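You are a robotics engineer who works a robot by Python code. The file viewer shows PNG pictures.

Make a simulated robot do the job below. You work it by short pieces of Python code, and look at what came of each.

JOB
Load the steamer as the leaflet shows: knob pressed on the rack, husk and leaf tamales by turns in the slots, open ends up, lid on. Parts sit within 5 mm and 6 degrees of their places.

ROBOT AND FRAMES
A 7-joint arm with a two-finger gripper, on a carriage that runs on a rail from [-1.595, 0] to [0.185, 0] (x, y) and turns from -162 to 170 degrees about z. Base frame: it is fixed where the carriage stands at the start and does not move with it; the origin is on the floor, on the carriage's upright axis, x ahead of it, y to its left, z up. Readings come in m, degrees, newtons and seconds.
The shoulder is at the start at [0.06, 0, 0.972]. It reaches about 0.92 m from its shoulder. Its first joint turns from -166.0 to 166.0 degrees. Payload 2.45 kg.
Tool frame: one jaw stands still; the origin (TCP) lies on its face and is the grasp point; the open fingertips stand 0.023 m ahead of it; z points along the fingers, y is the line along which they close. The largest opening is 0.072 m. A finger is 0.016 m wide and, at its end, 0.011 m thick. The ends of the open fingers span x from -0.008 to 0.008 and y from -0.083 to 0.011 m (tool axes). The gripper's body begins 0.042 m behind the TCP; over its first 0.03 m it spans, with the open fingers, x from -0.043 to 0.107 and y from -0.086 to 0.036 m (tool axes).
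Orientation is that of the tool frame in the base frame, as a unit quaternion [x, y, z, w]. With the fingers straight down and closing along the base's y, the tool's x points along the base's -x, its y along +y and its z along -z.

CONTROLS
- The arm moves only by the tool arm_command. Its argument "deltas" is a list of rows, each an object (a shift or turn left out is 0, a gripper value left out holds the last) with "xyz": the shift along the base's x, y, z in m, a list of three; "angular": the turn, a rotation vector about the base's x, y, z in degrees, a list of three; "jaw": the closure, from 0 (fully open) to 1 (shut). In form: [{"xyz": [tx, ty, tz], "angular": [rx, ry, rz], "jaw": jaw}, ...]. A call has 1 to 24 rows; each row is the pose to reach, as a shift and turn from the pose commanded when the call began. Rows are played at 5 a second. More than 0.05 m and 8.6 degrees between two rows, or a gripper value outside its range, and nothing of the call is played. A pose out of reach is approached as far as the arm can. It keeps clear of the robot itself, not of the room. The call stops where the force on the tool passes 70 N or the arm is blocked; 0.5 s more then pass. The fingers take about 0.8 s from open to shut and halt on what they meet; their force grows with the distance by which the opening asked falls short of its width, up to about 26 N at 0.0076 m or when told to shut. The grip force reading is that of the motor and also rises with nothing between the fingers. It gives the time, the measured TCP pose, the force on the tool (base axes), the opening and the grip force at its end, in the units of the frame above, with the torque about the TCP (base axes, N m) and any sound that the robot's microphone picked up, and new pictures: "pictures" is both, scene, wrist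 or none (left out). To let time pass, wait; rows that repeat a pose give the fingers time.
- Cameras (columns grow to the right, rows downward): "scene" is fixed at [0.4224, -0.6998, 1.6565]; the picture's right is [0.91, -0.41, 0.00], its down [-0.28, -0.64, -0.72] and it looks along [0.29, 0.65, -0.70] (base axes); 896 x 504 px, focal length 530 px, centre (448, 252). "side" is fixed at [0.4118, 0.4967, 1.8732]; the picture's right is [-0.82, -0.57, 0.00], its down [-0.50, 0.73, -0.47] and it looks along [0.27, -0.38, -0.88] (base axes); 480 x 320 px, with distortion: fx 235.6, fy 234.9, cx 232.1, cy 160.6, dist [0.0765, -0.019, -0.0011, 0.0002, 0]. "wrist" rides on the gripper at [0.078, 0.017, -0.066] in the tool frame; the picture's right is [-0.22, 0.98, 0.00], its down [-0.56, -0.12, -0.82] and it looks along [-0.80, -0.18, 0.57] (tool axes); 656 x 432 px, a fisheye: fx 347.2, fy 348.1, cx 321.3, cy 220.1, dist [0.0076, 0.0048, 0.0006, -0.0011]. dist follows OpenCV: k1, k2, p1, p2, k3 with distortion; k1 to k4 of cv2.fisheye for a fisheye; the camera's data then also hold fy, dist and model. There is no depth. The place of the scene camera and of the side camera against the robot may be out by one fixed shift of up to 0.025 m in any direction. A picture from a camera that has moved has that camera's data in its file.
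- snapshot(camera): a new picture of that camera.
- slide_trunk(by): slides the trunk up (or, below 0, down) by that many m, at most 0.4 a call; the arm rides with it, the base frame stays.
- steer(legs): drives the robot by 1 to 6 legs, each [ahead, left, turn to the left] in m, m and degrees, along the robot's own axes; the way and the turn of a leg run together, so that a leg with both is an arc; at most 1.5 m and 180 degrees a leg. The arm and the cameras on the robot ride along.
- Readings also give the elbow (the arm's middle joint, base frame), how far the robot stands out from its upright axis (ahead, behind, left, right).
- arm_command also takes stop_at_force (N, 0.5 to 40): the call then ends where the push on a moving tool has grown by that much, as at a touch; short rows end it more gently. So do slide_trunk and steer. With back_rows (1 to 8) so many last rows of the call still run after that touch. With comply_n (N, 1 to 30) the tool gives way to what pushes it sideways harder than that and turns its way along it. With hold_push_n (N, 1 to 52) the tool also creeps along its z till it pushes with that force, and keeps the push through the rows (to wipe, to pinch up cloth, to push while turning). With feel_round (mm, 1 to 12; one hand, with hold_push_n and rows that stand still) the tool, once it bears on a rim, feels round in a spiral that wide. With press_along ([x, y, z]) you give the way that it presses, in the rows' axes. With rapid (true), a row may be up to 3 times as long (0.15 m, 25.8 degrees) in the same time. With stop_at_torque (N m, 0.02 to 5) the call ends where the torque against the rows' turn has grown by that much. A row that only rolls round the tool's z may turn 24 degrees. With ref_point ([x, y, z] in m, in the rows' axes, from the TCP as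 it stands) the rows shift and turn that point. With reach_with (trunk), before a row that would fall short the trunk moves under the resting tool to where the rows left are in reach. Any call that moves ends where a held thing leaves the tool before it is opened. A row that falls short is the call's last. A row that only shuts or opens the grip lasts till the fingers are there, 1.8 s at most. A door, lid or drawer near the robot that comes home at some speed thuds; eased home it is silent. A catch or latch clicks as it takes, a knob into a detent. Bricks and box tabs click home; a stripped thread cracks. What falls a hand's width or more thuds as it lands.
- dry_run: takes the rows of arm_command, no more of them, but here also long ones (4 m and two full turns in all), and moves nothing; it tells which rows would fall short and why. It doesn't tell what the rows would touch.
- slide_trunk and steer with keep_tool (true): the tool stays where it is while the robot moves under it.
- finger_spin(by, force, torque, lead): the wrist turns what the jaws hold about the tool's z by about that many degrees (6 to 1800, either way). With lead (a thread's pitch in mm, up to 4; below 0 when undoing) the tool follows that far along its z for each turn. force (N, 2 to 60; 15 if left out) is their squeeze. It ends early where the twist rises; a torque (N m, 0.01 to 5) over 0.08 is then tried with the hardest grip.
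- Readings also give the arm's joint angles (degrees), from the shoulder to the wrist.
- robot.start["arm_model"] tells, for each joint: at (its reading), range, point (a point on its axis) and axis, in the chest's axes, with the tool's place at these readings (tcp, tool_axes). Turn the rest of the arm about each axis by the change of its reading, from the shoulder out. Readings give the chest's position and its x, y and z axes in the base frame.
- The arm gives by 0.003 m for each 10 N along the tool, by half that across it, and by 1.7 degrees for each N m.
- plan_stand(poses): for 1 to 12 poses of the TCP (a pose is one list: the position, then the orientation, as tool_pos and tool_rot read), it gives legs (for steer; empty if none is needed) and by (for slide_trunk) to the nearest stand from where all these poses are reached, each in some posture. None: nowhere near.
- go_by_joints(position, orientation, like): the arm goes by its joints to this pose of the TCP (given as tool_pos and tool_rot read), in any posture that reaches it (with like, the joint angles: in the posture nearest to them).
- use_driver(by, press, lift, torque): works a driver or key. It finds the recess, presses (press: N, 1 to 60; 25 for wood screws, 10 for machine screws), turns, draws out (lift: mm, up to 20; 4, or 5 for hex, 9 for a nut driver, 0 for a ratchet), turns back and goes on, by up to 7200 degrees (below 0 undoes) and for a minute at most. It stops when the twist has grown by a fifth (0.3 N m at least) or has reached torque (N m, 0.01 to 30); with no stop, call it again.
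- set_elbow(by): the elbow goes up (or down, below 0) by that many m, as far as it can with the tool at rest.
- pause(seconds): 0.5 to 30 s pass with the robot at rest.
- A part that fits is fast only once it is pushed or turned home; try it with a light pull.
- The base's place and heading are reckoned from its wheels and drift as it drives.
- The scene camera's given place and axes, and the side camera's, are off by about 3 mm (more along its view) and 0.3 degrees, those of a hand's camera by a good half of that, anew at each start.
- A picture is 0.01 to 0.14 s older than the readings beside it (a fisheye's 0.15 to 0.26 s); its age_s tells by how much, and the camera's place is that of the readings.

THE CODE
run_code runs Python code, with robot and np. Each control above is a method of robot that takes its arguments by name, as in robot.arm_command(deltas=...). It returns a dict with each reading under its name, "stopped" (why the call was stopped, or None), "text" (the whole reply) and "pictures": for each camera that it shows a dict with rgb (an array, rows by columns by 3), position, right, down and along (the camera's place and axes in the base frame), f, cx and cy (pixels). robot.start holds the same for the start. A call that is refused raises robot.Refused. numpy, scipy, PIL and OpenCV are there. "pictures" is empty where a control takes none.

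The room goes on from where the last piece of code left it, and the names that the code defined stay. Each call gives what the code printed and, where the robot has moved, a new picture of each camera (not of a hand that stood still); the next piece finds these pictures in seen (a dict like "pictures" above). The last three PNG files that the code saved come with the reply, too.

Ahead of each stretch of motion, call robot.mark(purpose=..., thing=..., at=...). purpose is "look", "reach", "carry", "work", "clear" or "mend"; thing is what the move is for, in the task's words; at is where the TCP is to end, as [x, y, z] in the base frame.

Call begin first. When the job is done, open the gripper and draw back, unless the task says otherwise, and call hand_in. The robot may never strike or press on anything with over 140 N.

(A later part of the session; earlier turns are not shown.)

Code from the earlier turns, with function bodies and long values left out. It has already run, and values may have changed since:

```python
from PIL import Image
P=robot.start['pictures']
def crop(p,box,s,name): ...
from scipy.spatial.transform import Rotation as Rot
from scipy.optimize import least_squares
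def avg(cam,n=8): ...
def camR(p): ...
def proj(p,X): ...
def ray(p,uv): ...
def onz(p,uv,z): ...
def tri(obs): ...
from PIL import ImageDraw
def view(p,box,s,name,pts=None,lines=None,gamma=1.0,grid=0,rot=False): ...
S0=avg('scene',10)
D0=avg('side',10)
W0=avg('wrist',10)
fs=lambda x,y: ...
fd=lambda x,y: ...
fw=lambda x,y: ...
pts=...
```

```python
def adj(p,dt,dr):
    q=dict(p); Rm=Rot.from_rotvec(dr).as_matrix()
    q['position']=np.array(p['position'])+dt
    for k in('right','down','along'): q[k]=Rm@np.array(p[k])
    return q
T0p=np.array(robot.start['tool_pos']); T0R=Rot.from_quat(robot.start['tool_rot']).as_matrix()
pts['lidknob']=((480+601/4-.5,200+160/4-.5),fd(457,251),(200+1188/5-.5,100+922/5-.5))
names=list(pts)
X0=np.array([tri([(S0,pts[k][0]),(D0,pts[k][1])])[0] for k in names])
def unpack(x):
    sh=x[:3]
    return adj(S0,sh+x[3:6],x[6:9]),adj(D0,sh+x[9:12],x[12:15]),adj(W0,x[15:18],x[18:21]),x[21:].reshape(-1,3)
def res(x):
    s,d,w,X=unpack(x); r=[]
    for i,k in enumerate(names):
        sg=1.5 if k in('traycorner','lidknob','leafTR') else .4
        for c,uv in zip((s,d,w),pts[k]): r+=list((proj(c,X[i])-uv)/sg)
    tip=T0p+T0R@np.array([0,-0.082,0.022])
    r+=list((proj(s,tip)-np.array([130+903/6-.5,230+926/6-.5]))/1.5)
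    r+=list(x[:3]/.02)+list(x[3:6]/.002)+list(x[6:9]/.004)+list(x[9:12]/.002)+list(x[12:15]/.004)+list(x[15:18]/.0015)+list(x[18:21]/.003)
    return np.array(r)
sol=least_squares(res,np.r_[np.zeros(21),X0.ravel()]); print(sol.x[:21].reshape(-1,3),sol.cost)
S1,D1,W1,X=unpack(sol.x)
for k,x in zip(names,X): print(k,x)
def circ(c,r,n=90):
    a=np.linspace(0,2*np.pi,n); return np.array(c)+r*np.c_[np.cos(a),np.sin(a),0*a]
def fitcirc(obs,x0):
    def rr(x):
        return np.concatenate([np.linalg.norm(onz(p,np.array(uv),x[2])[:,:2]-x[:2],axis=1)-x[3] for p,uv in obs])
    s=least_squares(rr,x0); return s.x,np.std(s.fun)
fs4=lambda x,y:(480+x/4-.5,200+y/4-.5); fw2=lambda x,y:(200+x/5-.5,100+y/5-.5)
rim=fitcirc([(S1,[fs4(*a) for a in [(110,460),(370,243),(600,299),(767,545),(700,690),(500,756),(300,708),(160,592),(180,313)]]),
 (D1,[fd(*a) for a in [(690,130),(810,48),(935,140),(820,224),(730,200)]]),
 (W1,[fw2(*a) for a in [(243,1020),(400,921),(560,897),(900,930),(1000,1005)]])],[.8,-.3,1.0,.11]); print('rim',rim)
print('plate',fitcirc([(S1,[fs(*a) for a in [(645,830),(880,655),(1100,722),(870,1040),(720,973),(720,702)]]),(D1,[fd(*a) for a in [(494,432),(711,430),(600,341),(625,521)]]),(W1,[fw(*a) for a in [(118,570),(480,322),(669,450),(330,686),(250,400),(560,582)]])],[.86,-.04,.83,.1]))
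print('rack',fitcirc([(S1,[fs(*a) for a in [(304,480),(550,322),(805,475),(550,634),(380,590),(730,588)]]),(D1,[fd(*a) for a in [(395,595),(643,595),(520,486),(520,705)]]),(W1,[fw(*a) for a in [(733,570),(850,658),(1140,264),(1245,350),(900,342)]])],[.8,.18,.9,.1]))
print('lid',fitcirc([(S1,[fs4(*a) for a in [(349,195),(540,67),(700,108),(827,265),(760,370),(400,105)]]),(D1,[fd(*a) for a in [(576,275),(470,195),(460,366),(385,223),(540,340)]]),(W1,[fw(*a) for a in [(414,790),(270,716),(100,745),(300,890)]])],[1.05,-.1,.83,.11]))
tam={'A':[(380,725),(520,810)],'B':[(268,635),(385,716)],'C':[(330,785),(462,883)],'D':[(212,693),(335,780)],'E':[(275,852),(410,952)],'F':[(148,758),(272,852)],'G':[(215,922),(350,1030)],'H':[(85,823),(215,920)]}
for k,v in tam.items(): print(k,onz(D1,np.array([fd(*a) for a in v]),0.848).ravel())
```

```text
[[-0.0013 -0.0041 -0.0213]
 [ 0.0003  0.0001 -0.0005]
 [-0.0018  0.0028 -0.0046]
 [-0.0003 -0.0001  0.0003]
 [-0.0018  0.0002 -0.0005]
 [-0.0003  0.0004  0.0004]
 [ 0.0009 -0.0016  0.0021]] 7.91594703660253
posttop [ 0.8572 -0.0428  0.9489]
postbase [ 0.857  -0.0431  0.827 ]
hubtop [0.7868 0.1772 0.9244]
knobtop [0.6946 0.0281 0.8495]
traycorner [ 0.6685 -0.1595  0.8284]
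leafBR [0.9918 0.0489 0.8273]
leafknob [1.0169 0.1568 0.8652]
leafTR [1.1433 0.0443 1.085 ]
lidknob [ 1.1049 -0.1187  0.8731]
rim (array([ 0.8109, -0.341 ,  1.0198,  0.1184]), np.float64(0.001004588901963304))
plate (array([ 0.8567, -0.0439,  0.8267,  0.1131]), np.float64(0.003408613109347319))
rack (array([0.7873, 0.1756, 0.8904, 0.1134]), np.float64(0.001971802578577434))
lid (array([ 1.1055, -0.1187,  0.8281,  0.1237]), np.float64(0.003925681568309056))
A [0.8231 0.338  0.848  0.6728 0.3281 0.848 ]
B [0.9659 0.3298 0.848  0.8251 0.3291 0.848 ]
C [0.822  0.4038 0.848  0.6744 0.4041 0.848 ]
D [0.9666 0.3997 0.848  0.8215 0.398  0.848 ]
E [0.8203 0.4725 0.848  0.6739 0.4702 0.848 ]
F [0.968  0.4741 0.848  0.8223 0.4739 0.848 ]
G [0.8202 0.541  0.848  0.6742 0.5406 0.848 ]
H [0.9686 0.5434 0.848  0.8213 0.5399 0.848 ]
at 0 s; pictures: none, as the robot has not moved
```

```python
AM=robot.start['arm_model']
AT=np.array(AM['at']); RNG=np.array(AM['range']); PT=np.array(AM['point']); AX=np.array(AM['axis']); AX/=np.linalg.norm(AX,axis=1,keepdims=True)
TA=np.array(AM['tool_axes']).T
def rv(a,th):
    K=np.array([[0,-a[2],a[1]],[a[2],0,-a[0]],[-a[1],a[0],0]]); return np.eye(3)+np.sin(th)*K+(1-np.cos(th))*K@K
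def fk(q,chest,full=False):
    R=np.eye(3); t=np.array(chest,float); js=[]
    for i in range(7):
        js.append(R@PT[i]+t)
        Ri=rv(AX[i],np.radians(q[i]-AT[i])); t=t+R@(PT[i]-Ri@PT[i]); R=R@Ri
    p=R@np.array(AM['tcp'])+t
    return (p,R@TA,np.array(js)) if full else (p,R@TA)
def ik(p,Rm,q0,chest,w3=0.0):
    q0=np.clip(np.array(q0,float),RNG[:,0]+.1,RNG[:,1]-.1)
    def r(q):
        a,b=fk(q,chest); return np.r_[(a-p)*1000,Rot.from_matrix(b@Rm.T).as_rotvec()*300,(q-q0)*0.003,w3*q[2]]
    s=least_squares(r,q0,bounds=(RNG[:,0],RNG[:,1])); return s.x,np.linalg.norm(s.fun[:6])
def TR(yaw,tilt=0):
    """tool x horizontal direction at azimuth yaw; tilt>0: fingers swing toward that azimuth (camera on the upper side)"""
    a=np.radians(yaw); t=np.radians(tilt); h=np.array([np.cos(a),np.sin(a),0]); u=np.array([0,0,1.])
    z=h*np.sin(t)-u*np.cos(t); x=h*np.cos(t)+u*np.sin(t); return np.c_[x,np.cross(z,x),z]
for q4 in (2,10,20,25,30,40,50):
    q=AT.copy(); q[3]=q4; js=fk(q,[0,0,0],True)[2]; print(q4,np.linalg.norm(js[5]-js[1]))
CH=[0.185,0,1.09]
qn=np.array([0,40,0,60,0,80,0.])
tests={'post':([.857,-.038,.95],TR(180)),'post up':([.857,-.038,1.17],TR(180)),'pot up':([.811,-.336,1.17],TR(180)),'pot':([.811,-.336,.99],TR(180)),'hub':([.787,.19,.92],TR(180)),'knob':([.695,.04,.85],TR(180)),
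'H':([.865,.518,.845],TR(0,45)),'F':([.835,.45,.845],TR(0,55)),'C':([.69,.38,.845],TR(0,60)),'A':([.75,.31,.845],TR(0,30)),
'lid':([1.095,-.135,.87],TR(-8,62)),'lid on':([.80,-.35,1.07],TR(-20,62)),
'set -90':([.75,0,.845],TR(-90,45)),'set 90':([.75,0,.845],TR(90,45))}
for k,(p,Rm) in tests.items():
    best=[]
    for q7 in(-120,0,120):
        q=qn.copy(); q[6]=q7; best.append(ik(np.array(p),Rm,q,CH,.01))
    q,e=min(best,key=lambda a:a[1]); print(k,q.round(0),round(e,2))
print(fitcirc([(S1,[fs4(*a) for a in [(155,560),(230,510),(320,495),(450,520),(560,593),(640,715)]])],[.81,-.34,.87,.118]))
for z in (.85,.86,.87,.88):
    print(z,np.linalg.norm(onz(S1,np.array([fs4(*a) for a in [(155,560),(230,510),(320,495),(450,520),(560,593),(640,715)]]),z)[:,:2]-rim[0][:2],axis=1))
L=[circ(rim[0][:3],rim[0][3]),circ([.811,-.341,.865],.118),circ([.811,-.341,.822],.12),circ([.857,-.043,.827],.113),circ([.787,.177,.892],.113),circ([1.105,-.119,.828],.124)]
view(S1,(370,140,700,470),4,'a.png',lines=L,gamma=.6)
view(W1,(200,100,656,370),3,'b.png',lines=L,gamma=.7)
```

```text
2 0.7312382752032262
10 0.7339431076439572
20 0.7323577199544715
25 0.7294983403624992
30 0.7252677929695206
40 0.712729343562288
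50 0.6948416417421756
post [  3.  52.  -0.  79. -15.  58. -19.] 0.0
post up [  3.  40.  -1.  62. -28.  94. -32.] 0.0
pot up [ 29.  49.  -4.  43. -31. 107. -66.] 0.0
pot [ 31.  55.  -0.  63. -20.  73. -51.] 0.0
hub [-20.  50.  -1.  90. -12.  47.   6.] 0.0
knob [ -5.  48.  -0. 116.  -3.  18.  -1.] 0.0
H [ -48.   85.   -5.   32.  -58.   47. -114.] 0.0
F [-46.  72.  -2.  69.  93. -41. 142.] 0.0
C [ -59.   62.   -8.  107.   75.  -56. -172.] 0.0
A [ -54.   59.  -24.  102.   -6.   -0. -129.] 0.0
lid [   8.   83.   -4.   40.  -22.   -6. -152.] 0.0
lid on [  36.   37.   -1.  106.  -24.  -32. -150.] 0.0
set -90 [-16.  60.  -3.  99. -73.  60. -43.] 0.0
set 90 [14. 60. -1. 99. 42. 63.  8.] 0.0
(array([ 0.4214, -0.7039,  1.6347,  0.    ]), np.float64(8.953363338965016e-10))
0.85 [0.1157 0.1202 0.1214 0.1219 0.1199 0.1196]
0.86 [0.1116 0.1138 0.1136 0.1136 0.1128 0.1154]
0.87 [0.1079 0.1076 0.1058 0.1053 0.1059 0.1116]
0.88 [0.1046 0.1017 0.0982 0.097  0.0991 0.1082]
at 0 s; pictures: a.png, b.png
```

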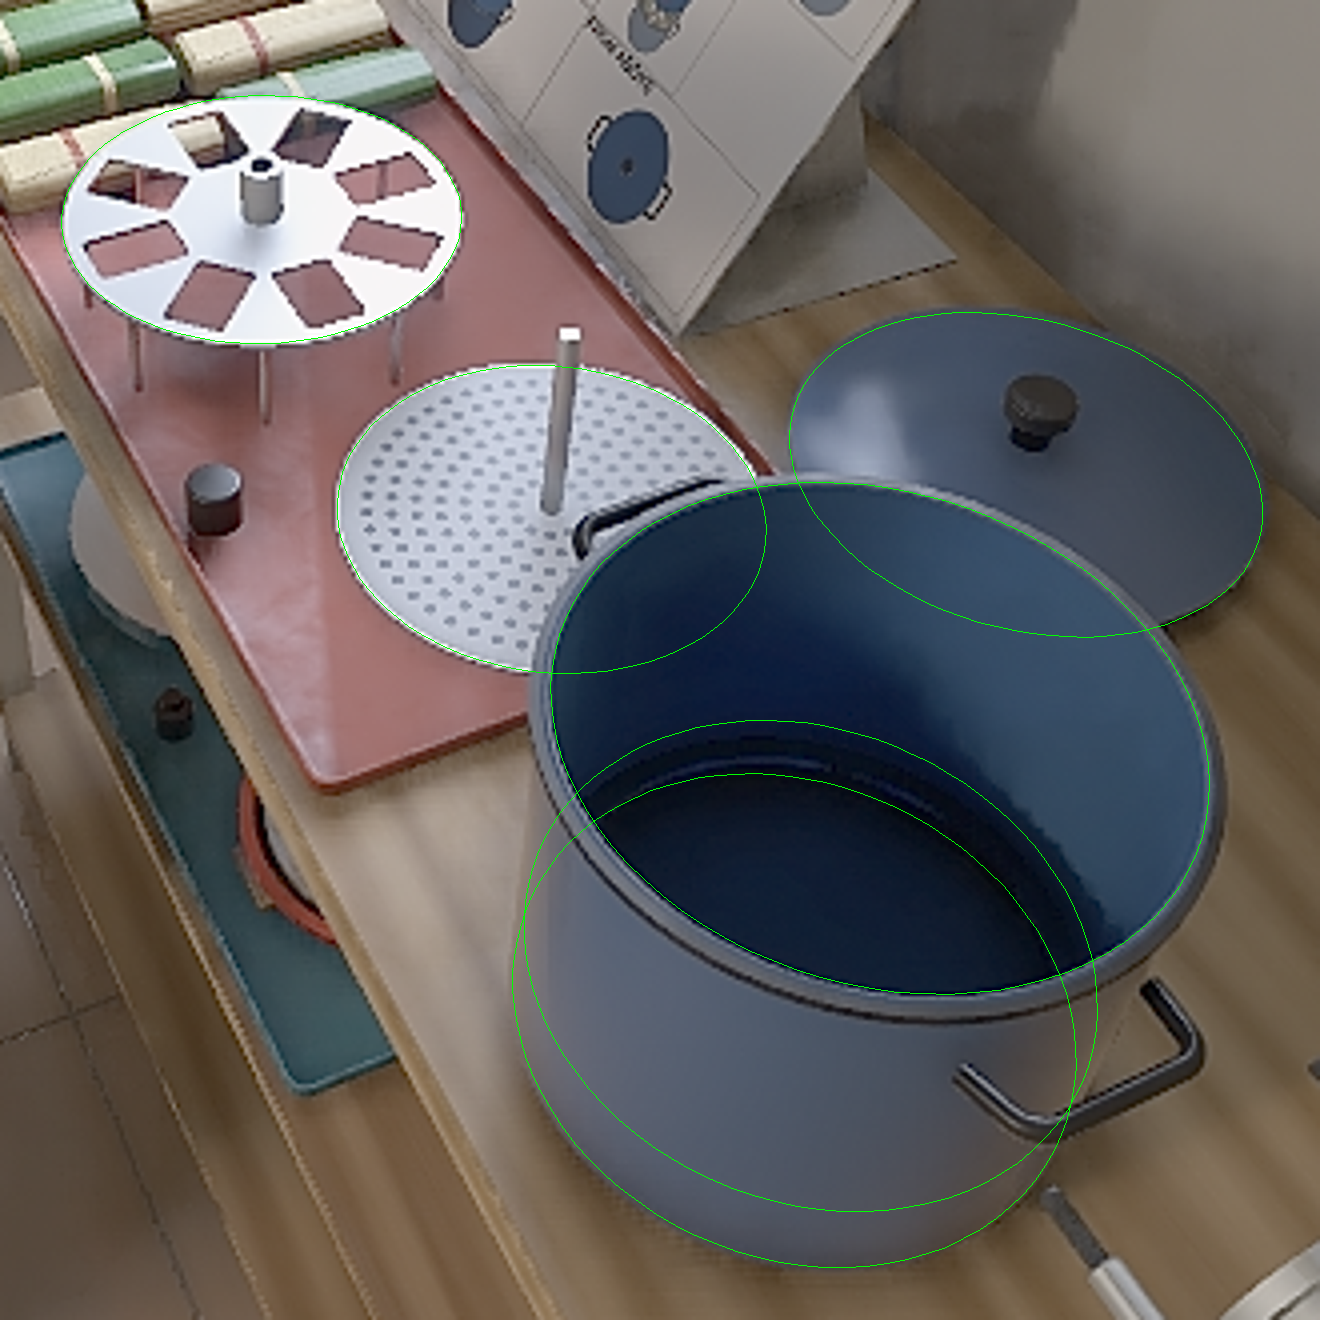

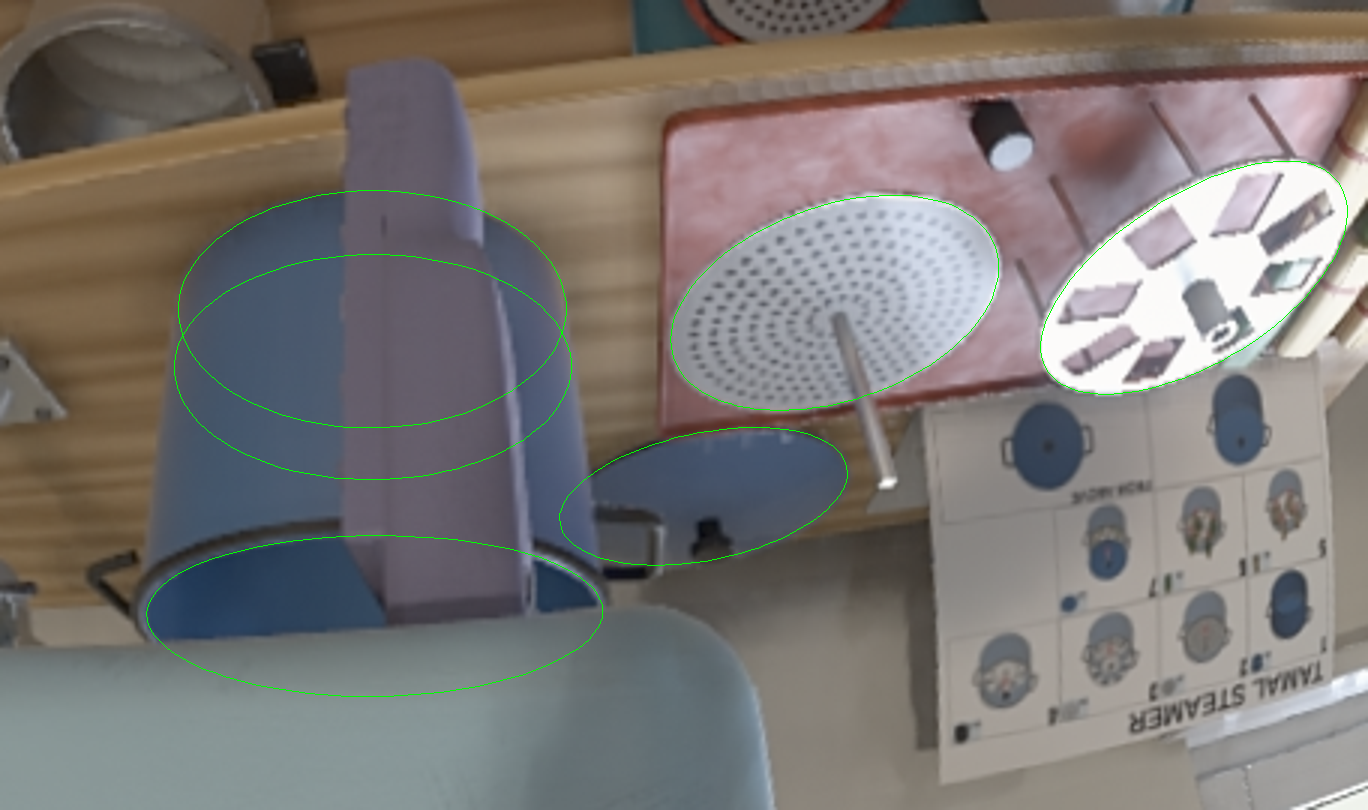

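```python
ST={'r':robot.start}
def upd(r,show=True):
    ST['r']=r
    if show:
        p,Rm=pose(); print('t',r['clock'],'p',p,'z',Rm[:,2].round(3),'x',Rm[:,0].round(3),'F',r['wrist_force'],'T',r['torque'],'gap',r['finger_gap'],r['finger_force'],'q',r['joint angles'],'chest',r['chest position'],'STOP' if r['stopped'] else '',r['stopped'] or '')
        known=('clock','tool_pos','tool_rot','wrist_force','torque','finger_','joint angles','elbow','trunk travel','robot x','stands out','chest ')
        for l in r['text'].split('\n'):
            if not l.startswith(known): print('   >>',l)
    return r
def pose(): r=ST['r']; return np.array(r['tool_pos']),Rot.from_quat(r['tool_rot']).as_matrix()
robot.mark(purpose='reach',thing='steamer plate',at=[0.857,-0.043,0.95])
upd(robot.steer(legs=[[0.185,0,0]]))
r=upd(robot.slide_trunk(by=0.12)); print(r['text'])
```

```text
t 1.4 p [ 0.5672 -0.2551  1.1414] z [-0.002  0.002 -1.   ] x [-1.    -0.     0.002] F [0.2, 0.1, -0.4] T [0.01, 0.05, 0.03] gap 0.0721 0.0 q [11.3, 8.1, -30.9, 97.8, -22.2, 89.8, -69.6] chest [0.1843, -0.0007, 0.9728]  
t 3.4 p [ 0.5647 -0.2561  1.2622] z [ 0.     0.002 -1.   ] x [-1.  0.  0.] F [0.3, 0.7, 0.5] T [0.0, 0.0, 0.0] gap 0.0721 0.0 q [11.3, 8.2, -30.9, 97.7, -22.1, 89.7, -69.5] chest [0.181, -0.0009, 1.0914]  
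clock: 3.4
tool_pos: [0.5647, -0.2561, 1.2622]
tool_rot: [0.0, 1.0, 0.001, 0.0]
wrist_force: [0.3, 0.7, 0.5]
torque: [0.0, 0.0, 0.0]
finger_gap: 0.0721
finger_force: 0.0
joint angles: [11.3, 8.2, -30.9, 97.7, -22.1, 89.7, -69.5]
elbow: [0.3281, -0.0349, 1.4896]
trunk travel left (down, up): [-0.575, 0.015]
robot x, y, heading: [0.1838, -0.0002, 0.1]
stands out: [0.444, 1.987, 0.232, 0.342]
chest position: [0.181, -0.0009, 1.0914]
chest axes: [[1.0, 0.0, 0.0], [0.0, 1.0, 0.0], [0.0, 0.0, 1.0]]
at 3 s; pictures: scene, wrist, side
```

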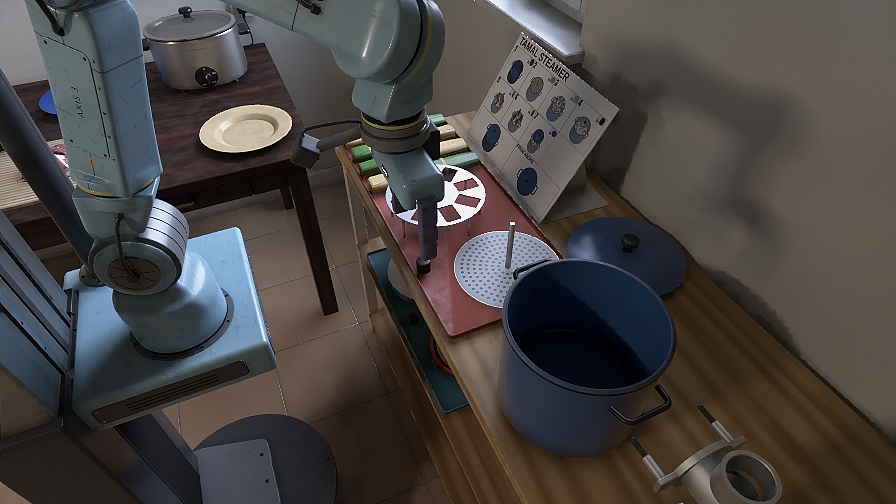

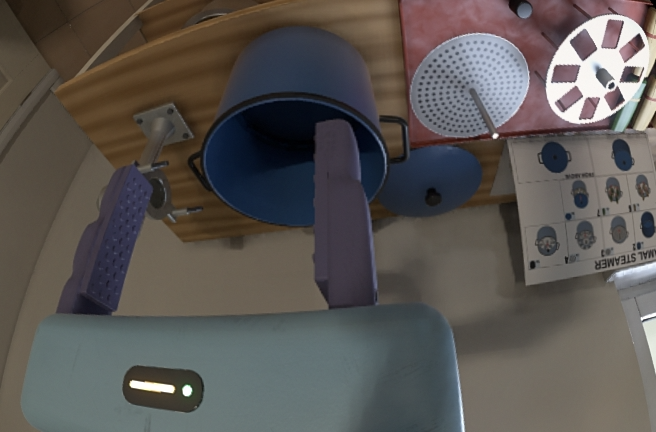

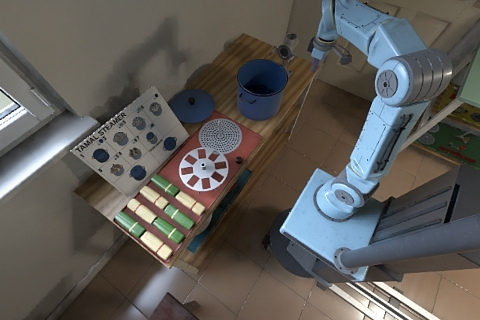

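```python
W2=avg('wrist',8)
p,Rm=pose(); print(Rm.T@(W2['position']-p), T0R.T@(W0['position']-T0p)); print(camR(W2)@Rm); print(camR(W0)@T0R)
view(W2,(180,0,656,290),3,'a.png',lines=L,gamma=.7,pts=X)
from scipy.spatial.transform import Slerp
from scipy.ndimage import gaussian_filter1d
CMD={'p':(T0p+[0.185,0,0.12]+p+np.array([0.5672,-0.2551,1.2614]))/3,'R':TR(180),'j':0.0}
print(CMD)
def jaw(gap): return float(np.clip(1-gap/0.072,0,1))
def plan(wps,v=0.04,w=7.5,blend=0.6,start=None,ease=1.5):
    """wps: list of (p,R or None,gap or None). returns list of (p,R,jaw)"""
    s0=start or CMD
    Ps=[s0['p']];Rs=[s0['R']];Js=[s0['j']]
    for a in wps:
        Ps.append(Ps[-1] if a[0] is None else np.array(a[0],float)); Rs.append(Rs[-1] if len(a)<2 or a[1] is None else a[1]); Js.append(Js[-1] if len(a)<3 or a[2] is None else jaw(a[2]))
    Ps=np.array(Ps); RR=Rot.from_matrix(np.array(Rs))
    d=np.maximum(np.maximum(np.linalg.norm(np.diff(Ps,axis=0),axis=1)/v,np.degrees((RR[1:]*RR[:-1].inv()).magnitude())/w),1e-3)
    T=np.r_[0,np.cumsum(d)]; N=600; t=np.linspace(0,T[-1],N); t[-1]=T[-1]
    Pd=np.c_[[np.interp(t,T,Ps[:,i]) for i in range(3)]].T; Q=Slerp(T,RR)(t).as_quat()
    for i in range(1,N):
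        if Q[i]@Q[i-1]<0: Q[i]*=-1
    A=np.c_[Pd,Q]
    if blend and len(wps)>1:
        B=np.r_[2*A[0]-A[:0:-1],A,2*A[-1]-A[-2::-1]]; A=gaussian_filter1d(B,min(blend/(t[1]-t[0]),N/5),axis=0)[N-1:2*N-1]
    n=max(1,int(np.ceil(T[-1]+ease))) if T[-1]>.3 else 1
    u=np.linspace(0,n,2001); sp=np.minimum(1,np.minimum(u,n-u)/max(min(ease,n/2),1e-6)); s=np.cumsum(sp); s=s/s[-1]*T[-1]
    out=[]
    for k in range(1,n+1):
        tt=np.interp(k,u,s); a=np.array([np.interp(tt,t,A[:,i]) for i in range(7)])
        out.append((a[:3],Rot.from_quat(a[3:]).as_matrix(),float(np.interp(tt,T,Js))))
    return out
def rows(path):
    return [{'xyz':[float(x) for x in p-CMD['p']],'angular':[float(x) for x in np.degrees(Rot.from_matrix(Rm@CMD['R'].T).as_rotvec())],'jaw':j} for p,Rm,j in path]
LOG=[]
def play(path,**kw):
    n=int(np.ceil(len(path)/24)); m=int(np.ceil(len(path)/n))
    for i in range(0,len(path),m):
        ch=path[i:i+m]; r=upd(robot.arm_command(deltas=rows(ch),**kw))
        if r['stopped']:
            CMD['p'],Rm=pose(); CMD['R']=Rm; CMD['j']=ch[-1][2]; return r
        CMD['p'],CMD['R'],CMD['j']=ch[-1]
        p,Rm=pose(); e=p-CMD['p']; er=np.degrees(Rot.from_matrix(Rm@CMD['R'].T).as_rotvec()); LOG.append((CMD['p'].copy(),e,er))
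        print('   err mm',(e*1000).round(1),'deg',er.round(2))
        if np.linalg.norm(e)>.012 or np.linalg.norm(er)>4: raise RuntimeError('fell short')
    return r
def go(wps,v=0.04,w=7.5,blend=0.6,**kw): return play(plan(wps,v,w,blend),**kw)
def grip(gap,n=1): return play([(CMD['p'],CMD['R'],jaw(gap))]*n)
def dry(path):
    if len(path)>24: path=[path[int(round(i))] for i in np.linspace(0,len(path)-1,24)]
    print(robot.dry_run(deltas=rows(path))['text'])
def sim(path,q=None,show=4,ch=None):
    q=np.array(ST['r']['joint angles']) if q is None else q; ch=ch or [0.184,0,1.092]; out=[]
    for i,(p,Rm,j) in enumerate(path):
        q2,e=ik(p,Rm,q,ch); out.append(np.r_[q2,e,np.abs(q2-q).max()]); q=q2
        if show and (i%show==0 or i==len(path)-1): print(i,p.round(3),q.round(0),round(e,1),round(out[-1][-1]))
    return np.array(out)
R1=TR(215,12)
pa=plan([([.80,-.06,1.03],R1,.04),([.855,-.04,.95],),([.855,-.04,1.17],),([.81,-.338,1.17],),([.81,-.338,.97],)])
sim(pa); dry(pa)
```

```text
[ 0.0748  0.0192 -0.0652] [ 0.0758  0.0197 -0.0647]
[[-0.2165  0.9763  0.0014]
 [-0.5593 -0.1229 -0.8198]
 [-0.8002 -0.1782  0.5726]]
[[-0.218   0.976   0.0001]
 [-0.5591 -0.1247 -0.8197]
 [-0.7999 -0.1787  0.5729]]
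{'p': array([ 0.5663, -0.2554,  1.2622]), 'R': array([[-1.,  0., -0.],
       [ 0.,  1.,  0.],
       [ 0.,  0., -1.]]), 'j': 0.0}
0 [ 0.574 -0.249  1.254] [ 10.   9. -30.  98. -22.  88. -69.] 0.0 1
4 [ 0.669 -0.17   1.16 ] [  2.  20. -23. 100. -17.  77. -63.] 0.0 3
8 [ 0.765 -0.089  1.065] [ -4.  37. -17.  90. -17.  73. -63.] 0.0 4
12 [ 0.85  -0.042  0.967] [ -6.  55. -14.  71. -17.  76. -62.] 0.0 5
16 [ 0.855 -0.04   1.109] [ -6.  47. -16.  60. -27. 100. -73.] 0.0 7
20 [ 0.84  -0.136  1.17 ] [  3.  45. -18.  54. -32. 110. -87.] 0.0 3
24 [ 0.817 -0.292  1.17 ] [  18.   51.  -18.   42.  -35.  114. -103.] 0.0 5
28 [ 0.81  -0.338  1.058] [ 22.  56. -16.  52. -26.  94. -95.] 0.0 8
31 [ 0.81  -0.338  0.97 ] [ 22.  61. -14.  58. -21.  80. -88.] 0.0 2
every row is in reach
at 3 s; pictures: scene, wrist, side, a.png
```

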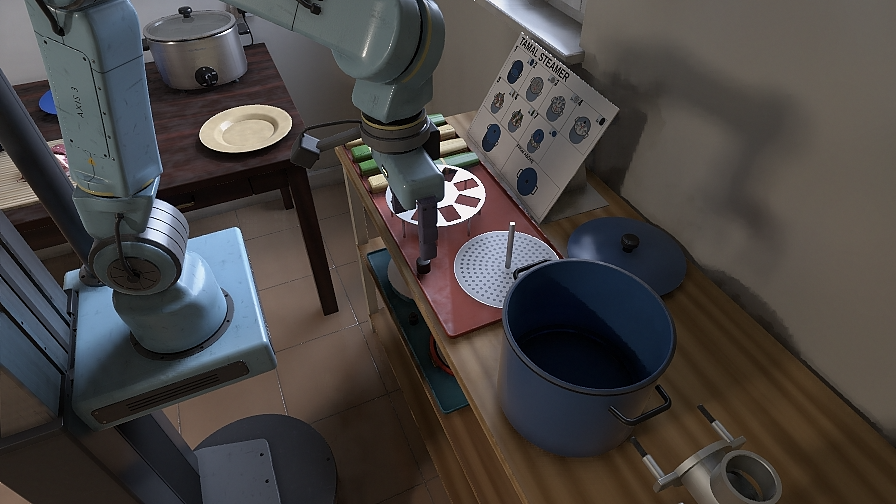

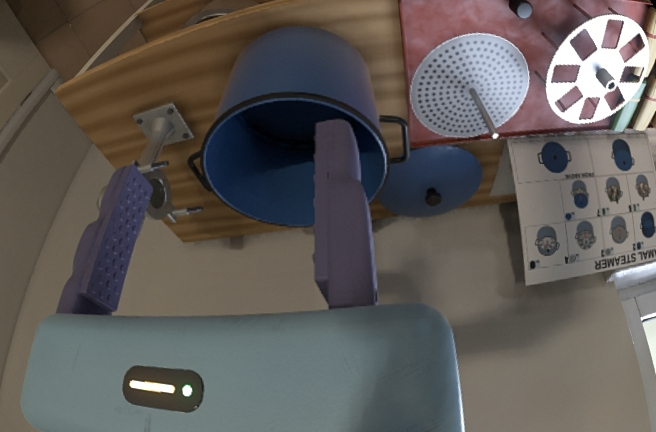

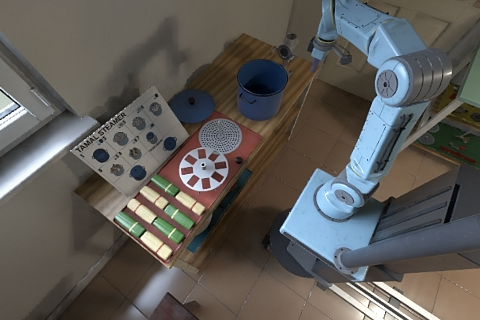

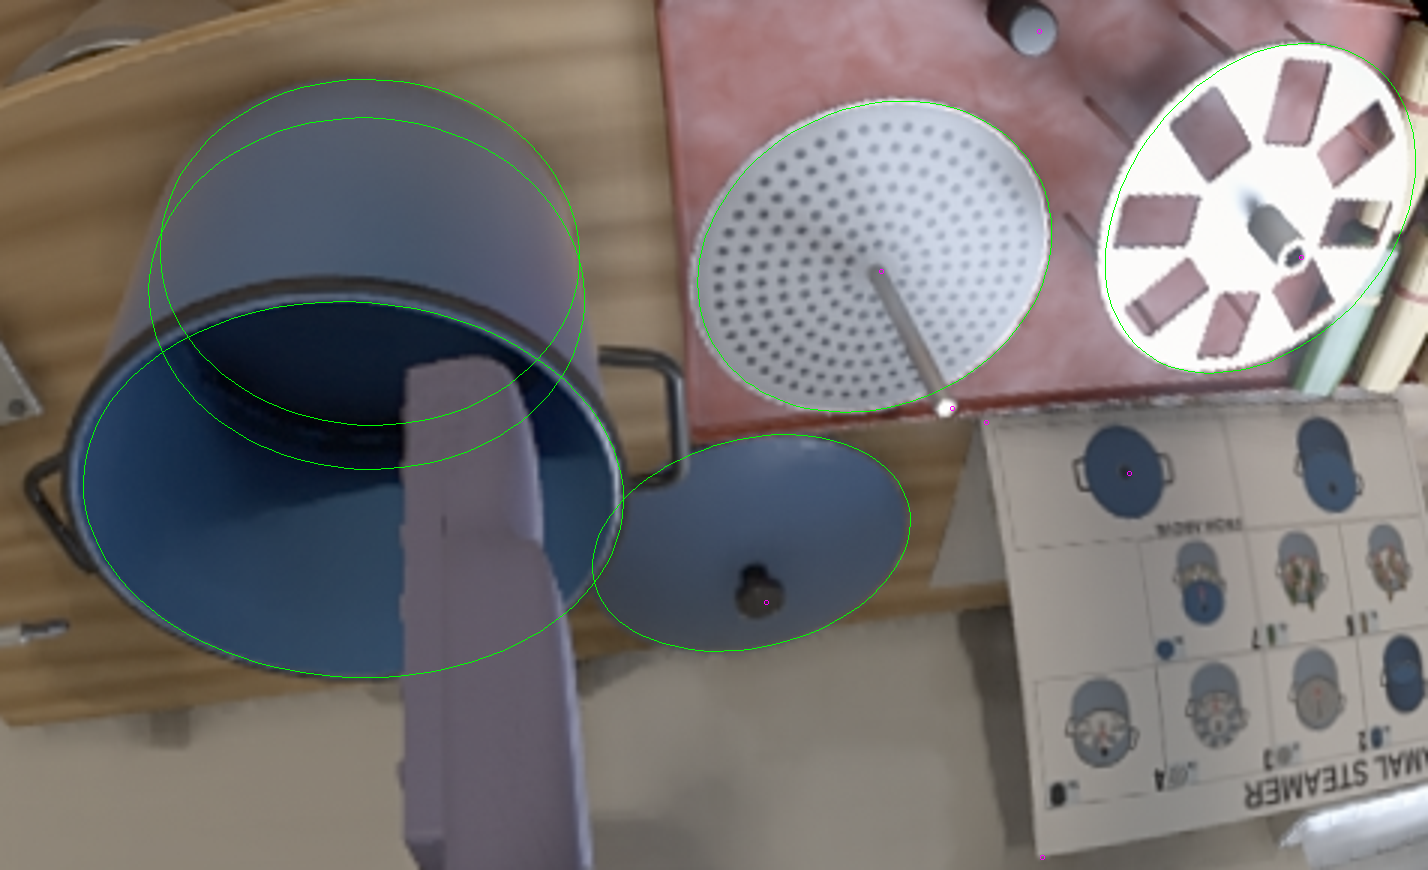

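```python
post=np.array([.857,-.0445,.949])
pre=post+R1[:,1]*0.010+[0,0,.04]
go([(pre+[-.03,-.015,.04],R1,.045),(pre,R1,.04)])
W3=avg('wrist',10); S3=avg('scene',3)
CP=np.array([.0755,.0195,-.065]); CRm=camR(W0)@T0R
def toolcam(W):
    Rm=camR(W).T@CRm; return W['position']-Rm@CP,Rm
def chk(W):
    p,Rm=toolcam(W); print('cam-derived err',((p-CMD['p'])*1000).round(1),np.degrees(Rot.from_matrix(Rm@CMD['R'].T).as_rotvec()).round(2))
chk(W3)
view(W3,(0,0,656,432),2,'a.png',lines=L,gamma=.8,pts=X,grid=50)
```

```text
t 6.5 p [ 0.8493 -0.0361  0.9894] z [-0.173 -0.119 -0.978] x [-0.8   -0.563  0.21 ] F [-0.4, -0.6, 0.0] T [-0.02, -0.01, -0.01] gap 0.0411 0.2 q [-5.3, 53.3, -12.9, 69.7, -19.7, 79.9, -62.6] chest [0.181, -0.0009, 1.0915]  
   >> joints allow a turn about the tool's z of: [320.0, -130.0]
   err mm [-2.   0.2  0.4] deg [0.01 0.17 0.11]
cam-derived err [ 0.1 -1.2  0.9] [-0.09  0.24  0.13]
at 6 s; pictures: scene, wrist, side, a.png
```

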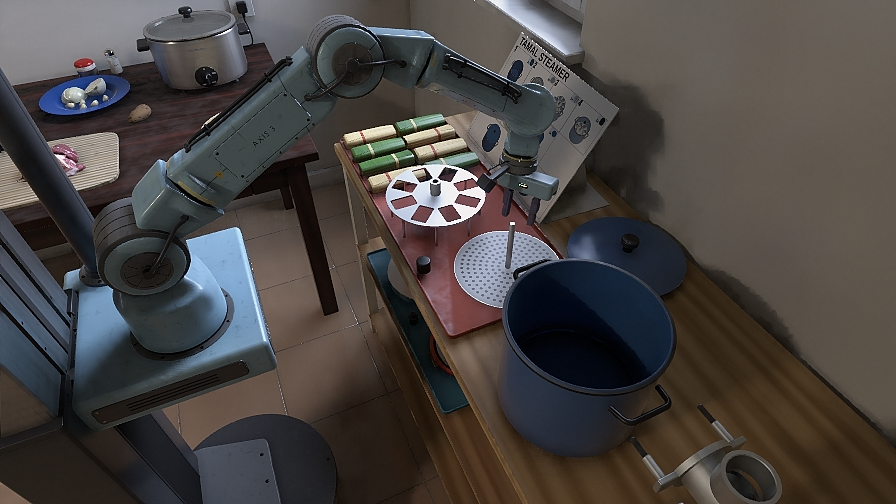

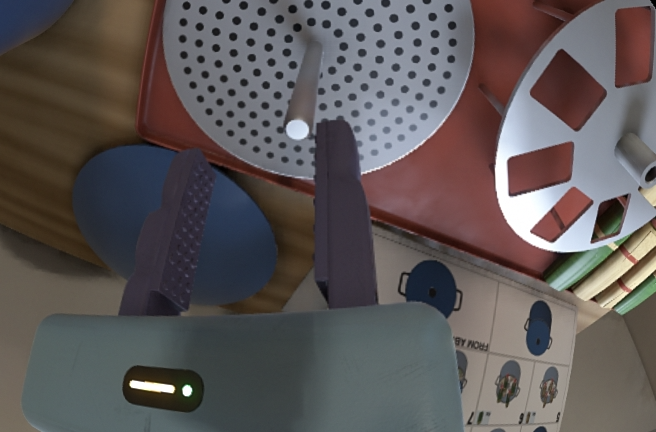

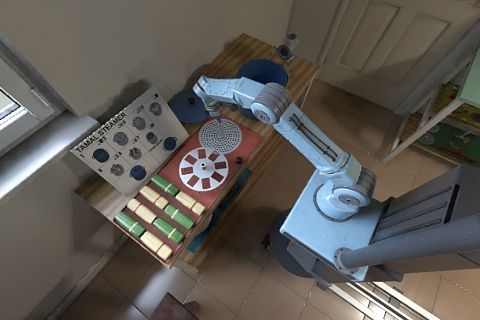

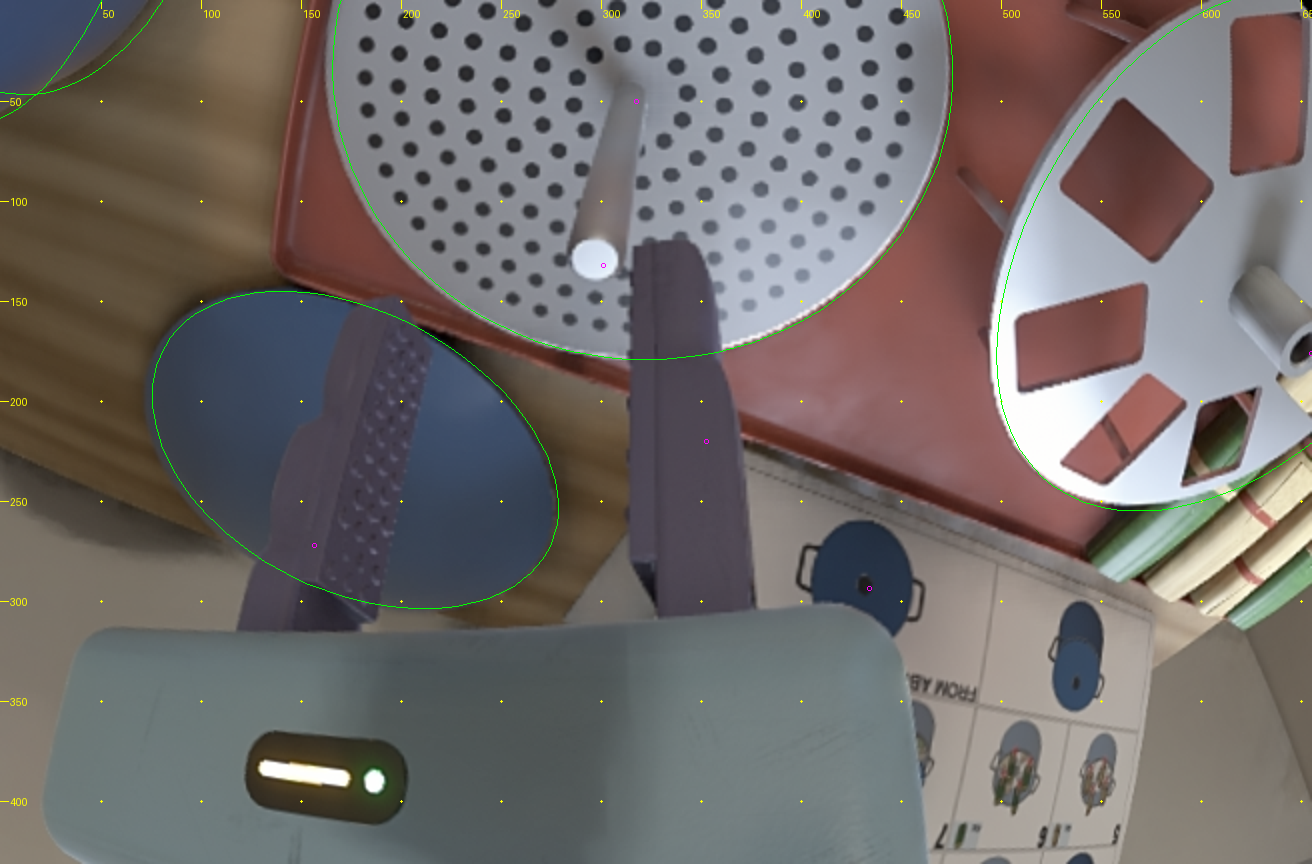

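```python
def intool(W,cp=None,cr=None):
    q=dict(W); q['position']=CP if cp is None else np.array(cp); M=CRm if cr is None else cr
    q['right'],q['down'],q['along']=M; return q
def pad(g): return [[.008,-g,-.02],[.008,-g,0],[.008,-g,.023],[-.008,-g,.023],[-.008,-g,0],[-.008,-g,-.02]]
def tcpl(g): return [[.008,-g,0],[-.008,-g,0]]
ims=[]
for cp in (CP,[.078,.017,-.066]):
    Wm=dict(W3); Wm['rgbf']=W3['rgbf'].copy(); Wm['rgbf'][:,:153]=W2['rgbf'][:,:153]
    view(intool(Wm,cp),(50,100,400,320),4,'t.png',lines=[pad(0),pad(.0411),pad(.0721),tcpl(0),tcpl(.0411),tcpl(.0721)],gamma=.6); ims.append(np.array(Image.open('t.png')))
Image.fromarray(np.vstack(ims)).save('a.png')
view(W3,(440,330,590,432),9,'b.png',rot=True,gamma=.8)
view(W3,(530,190,656,325),8,'c.png',rot=True)
```

```text
at 6 s; pictures: a.png, b.png, c.png
```

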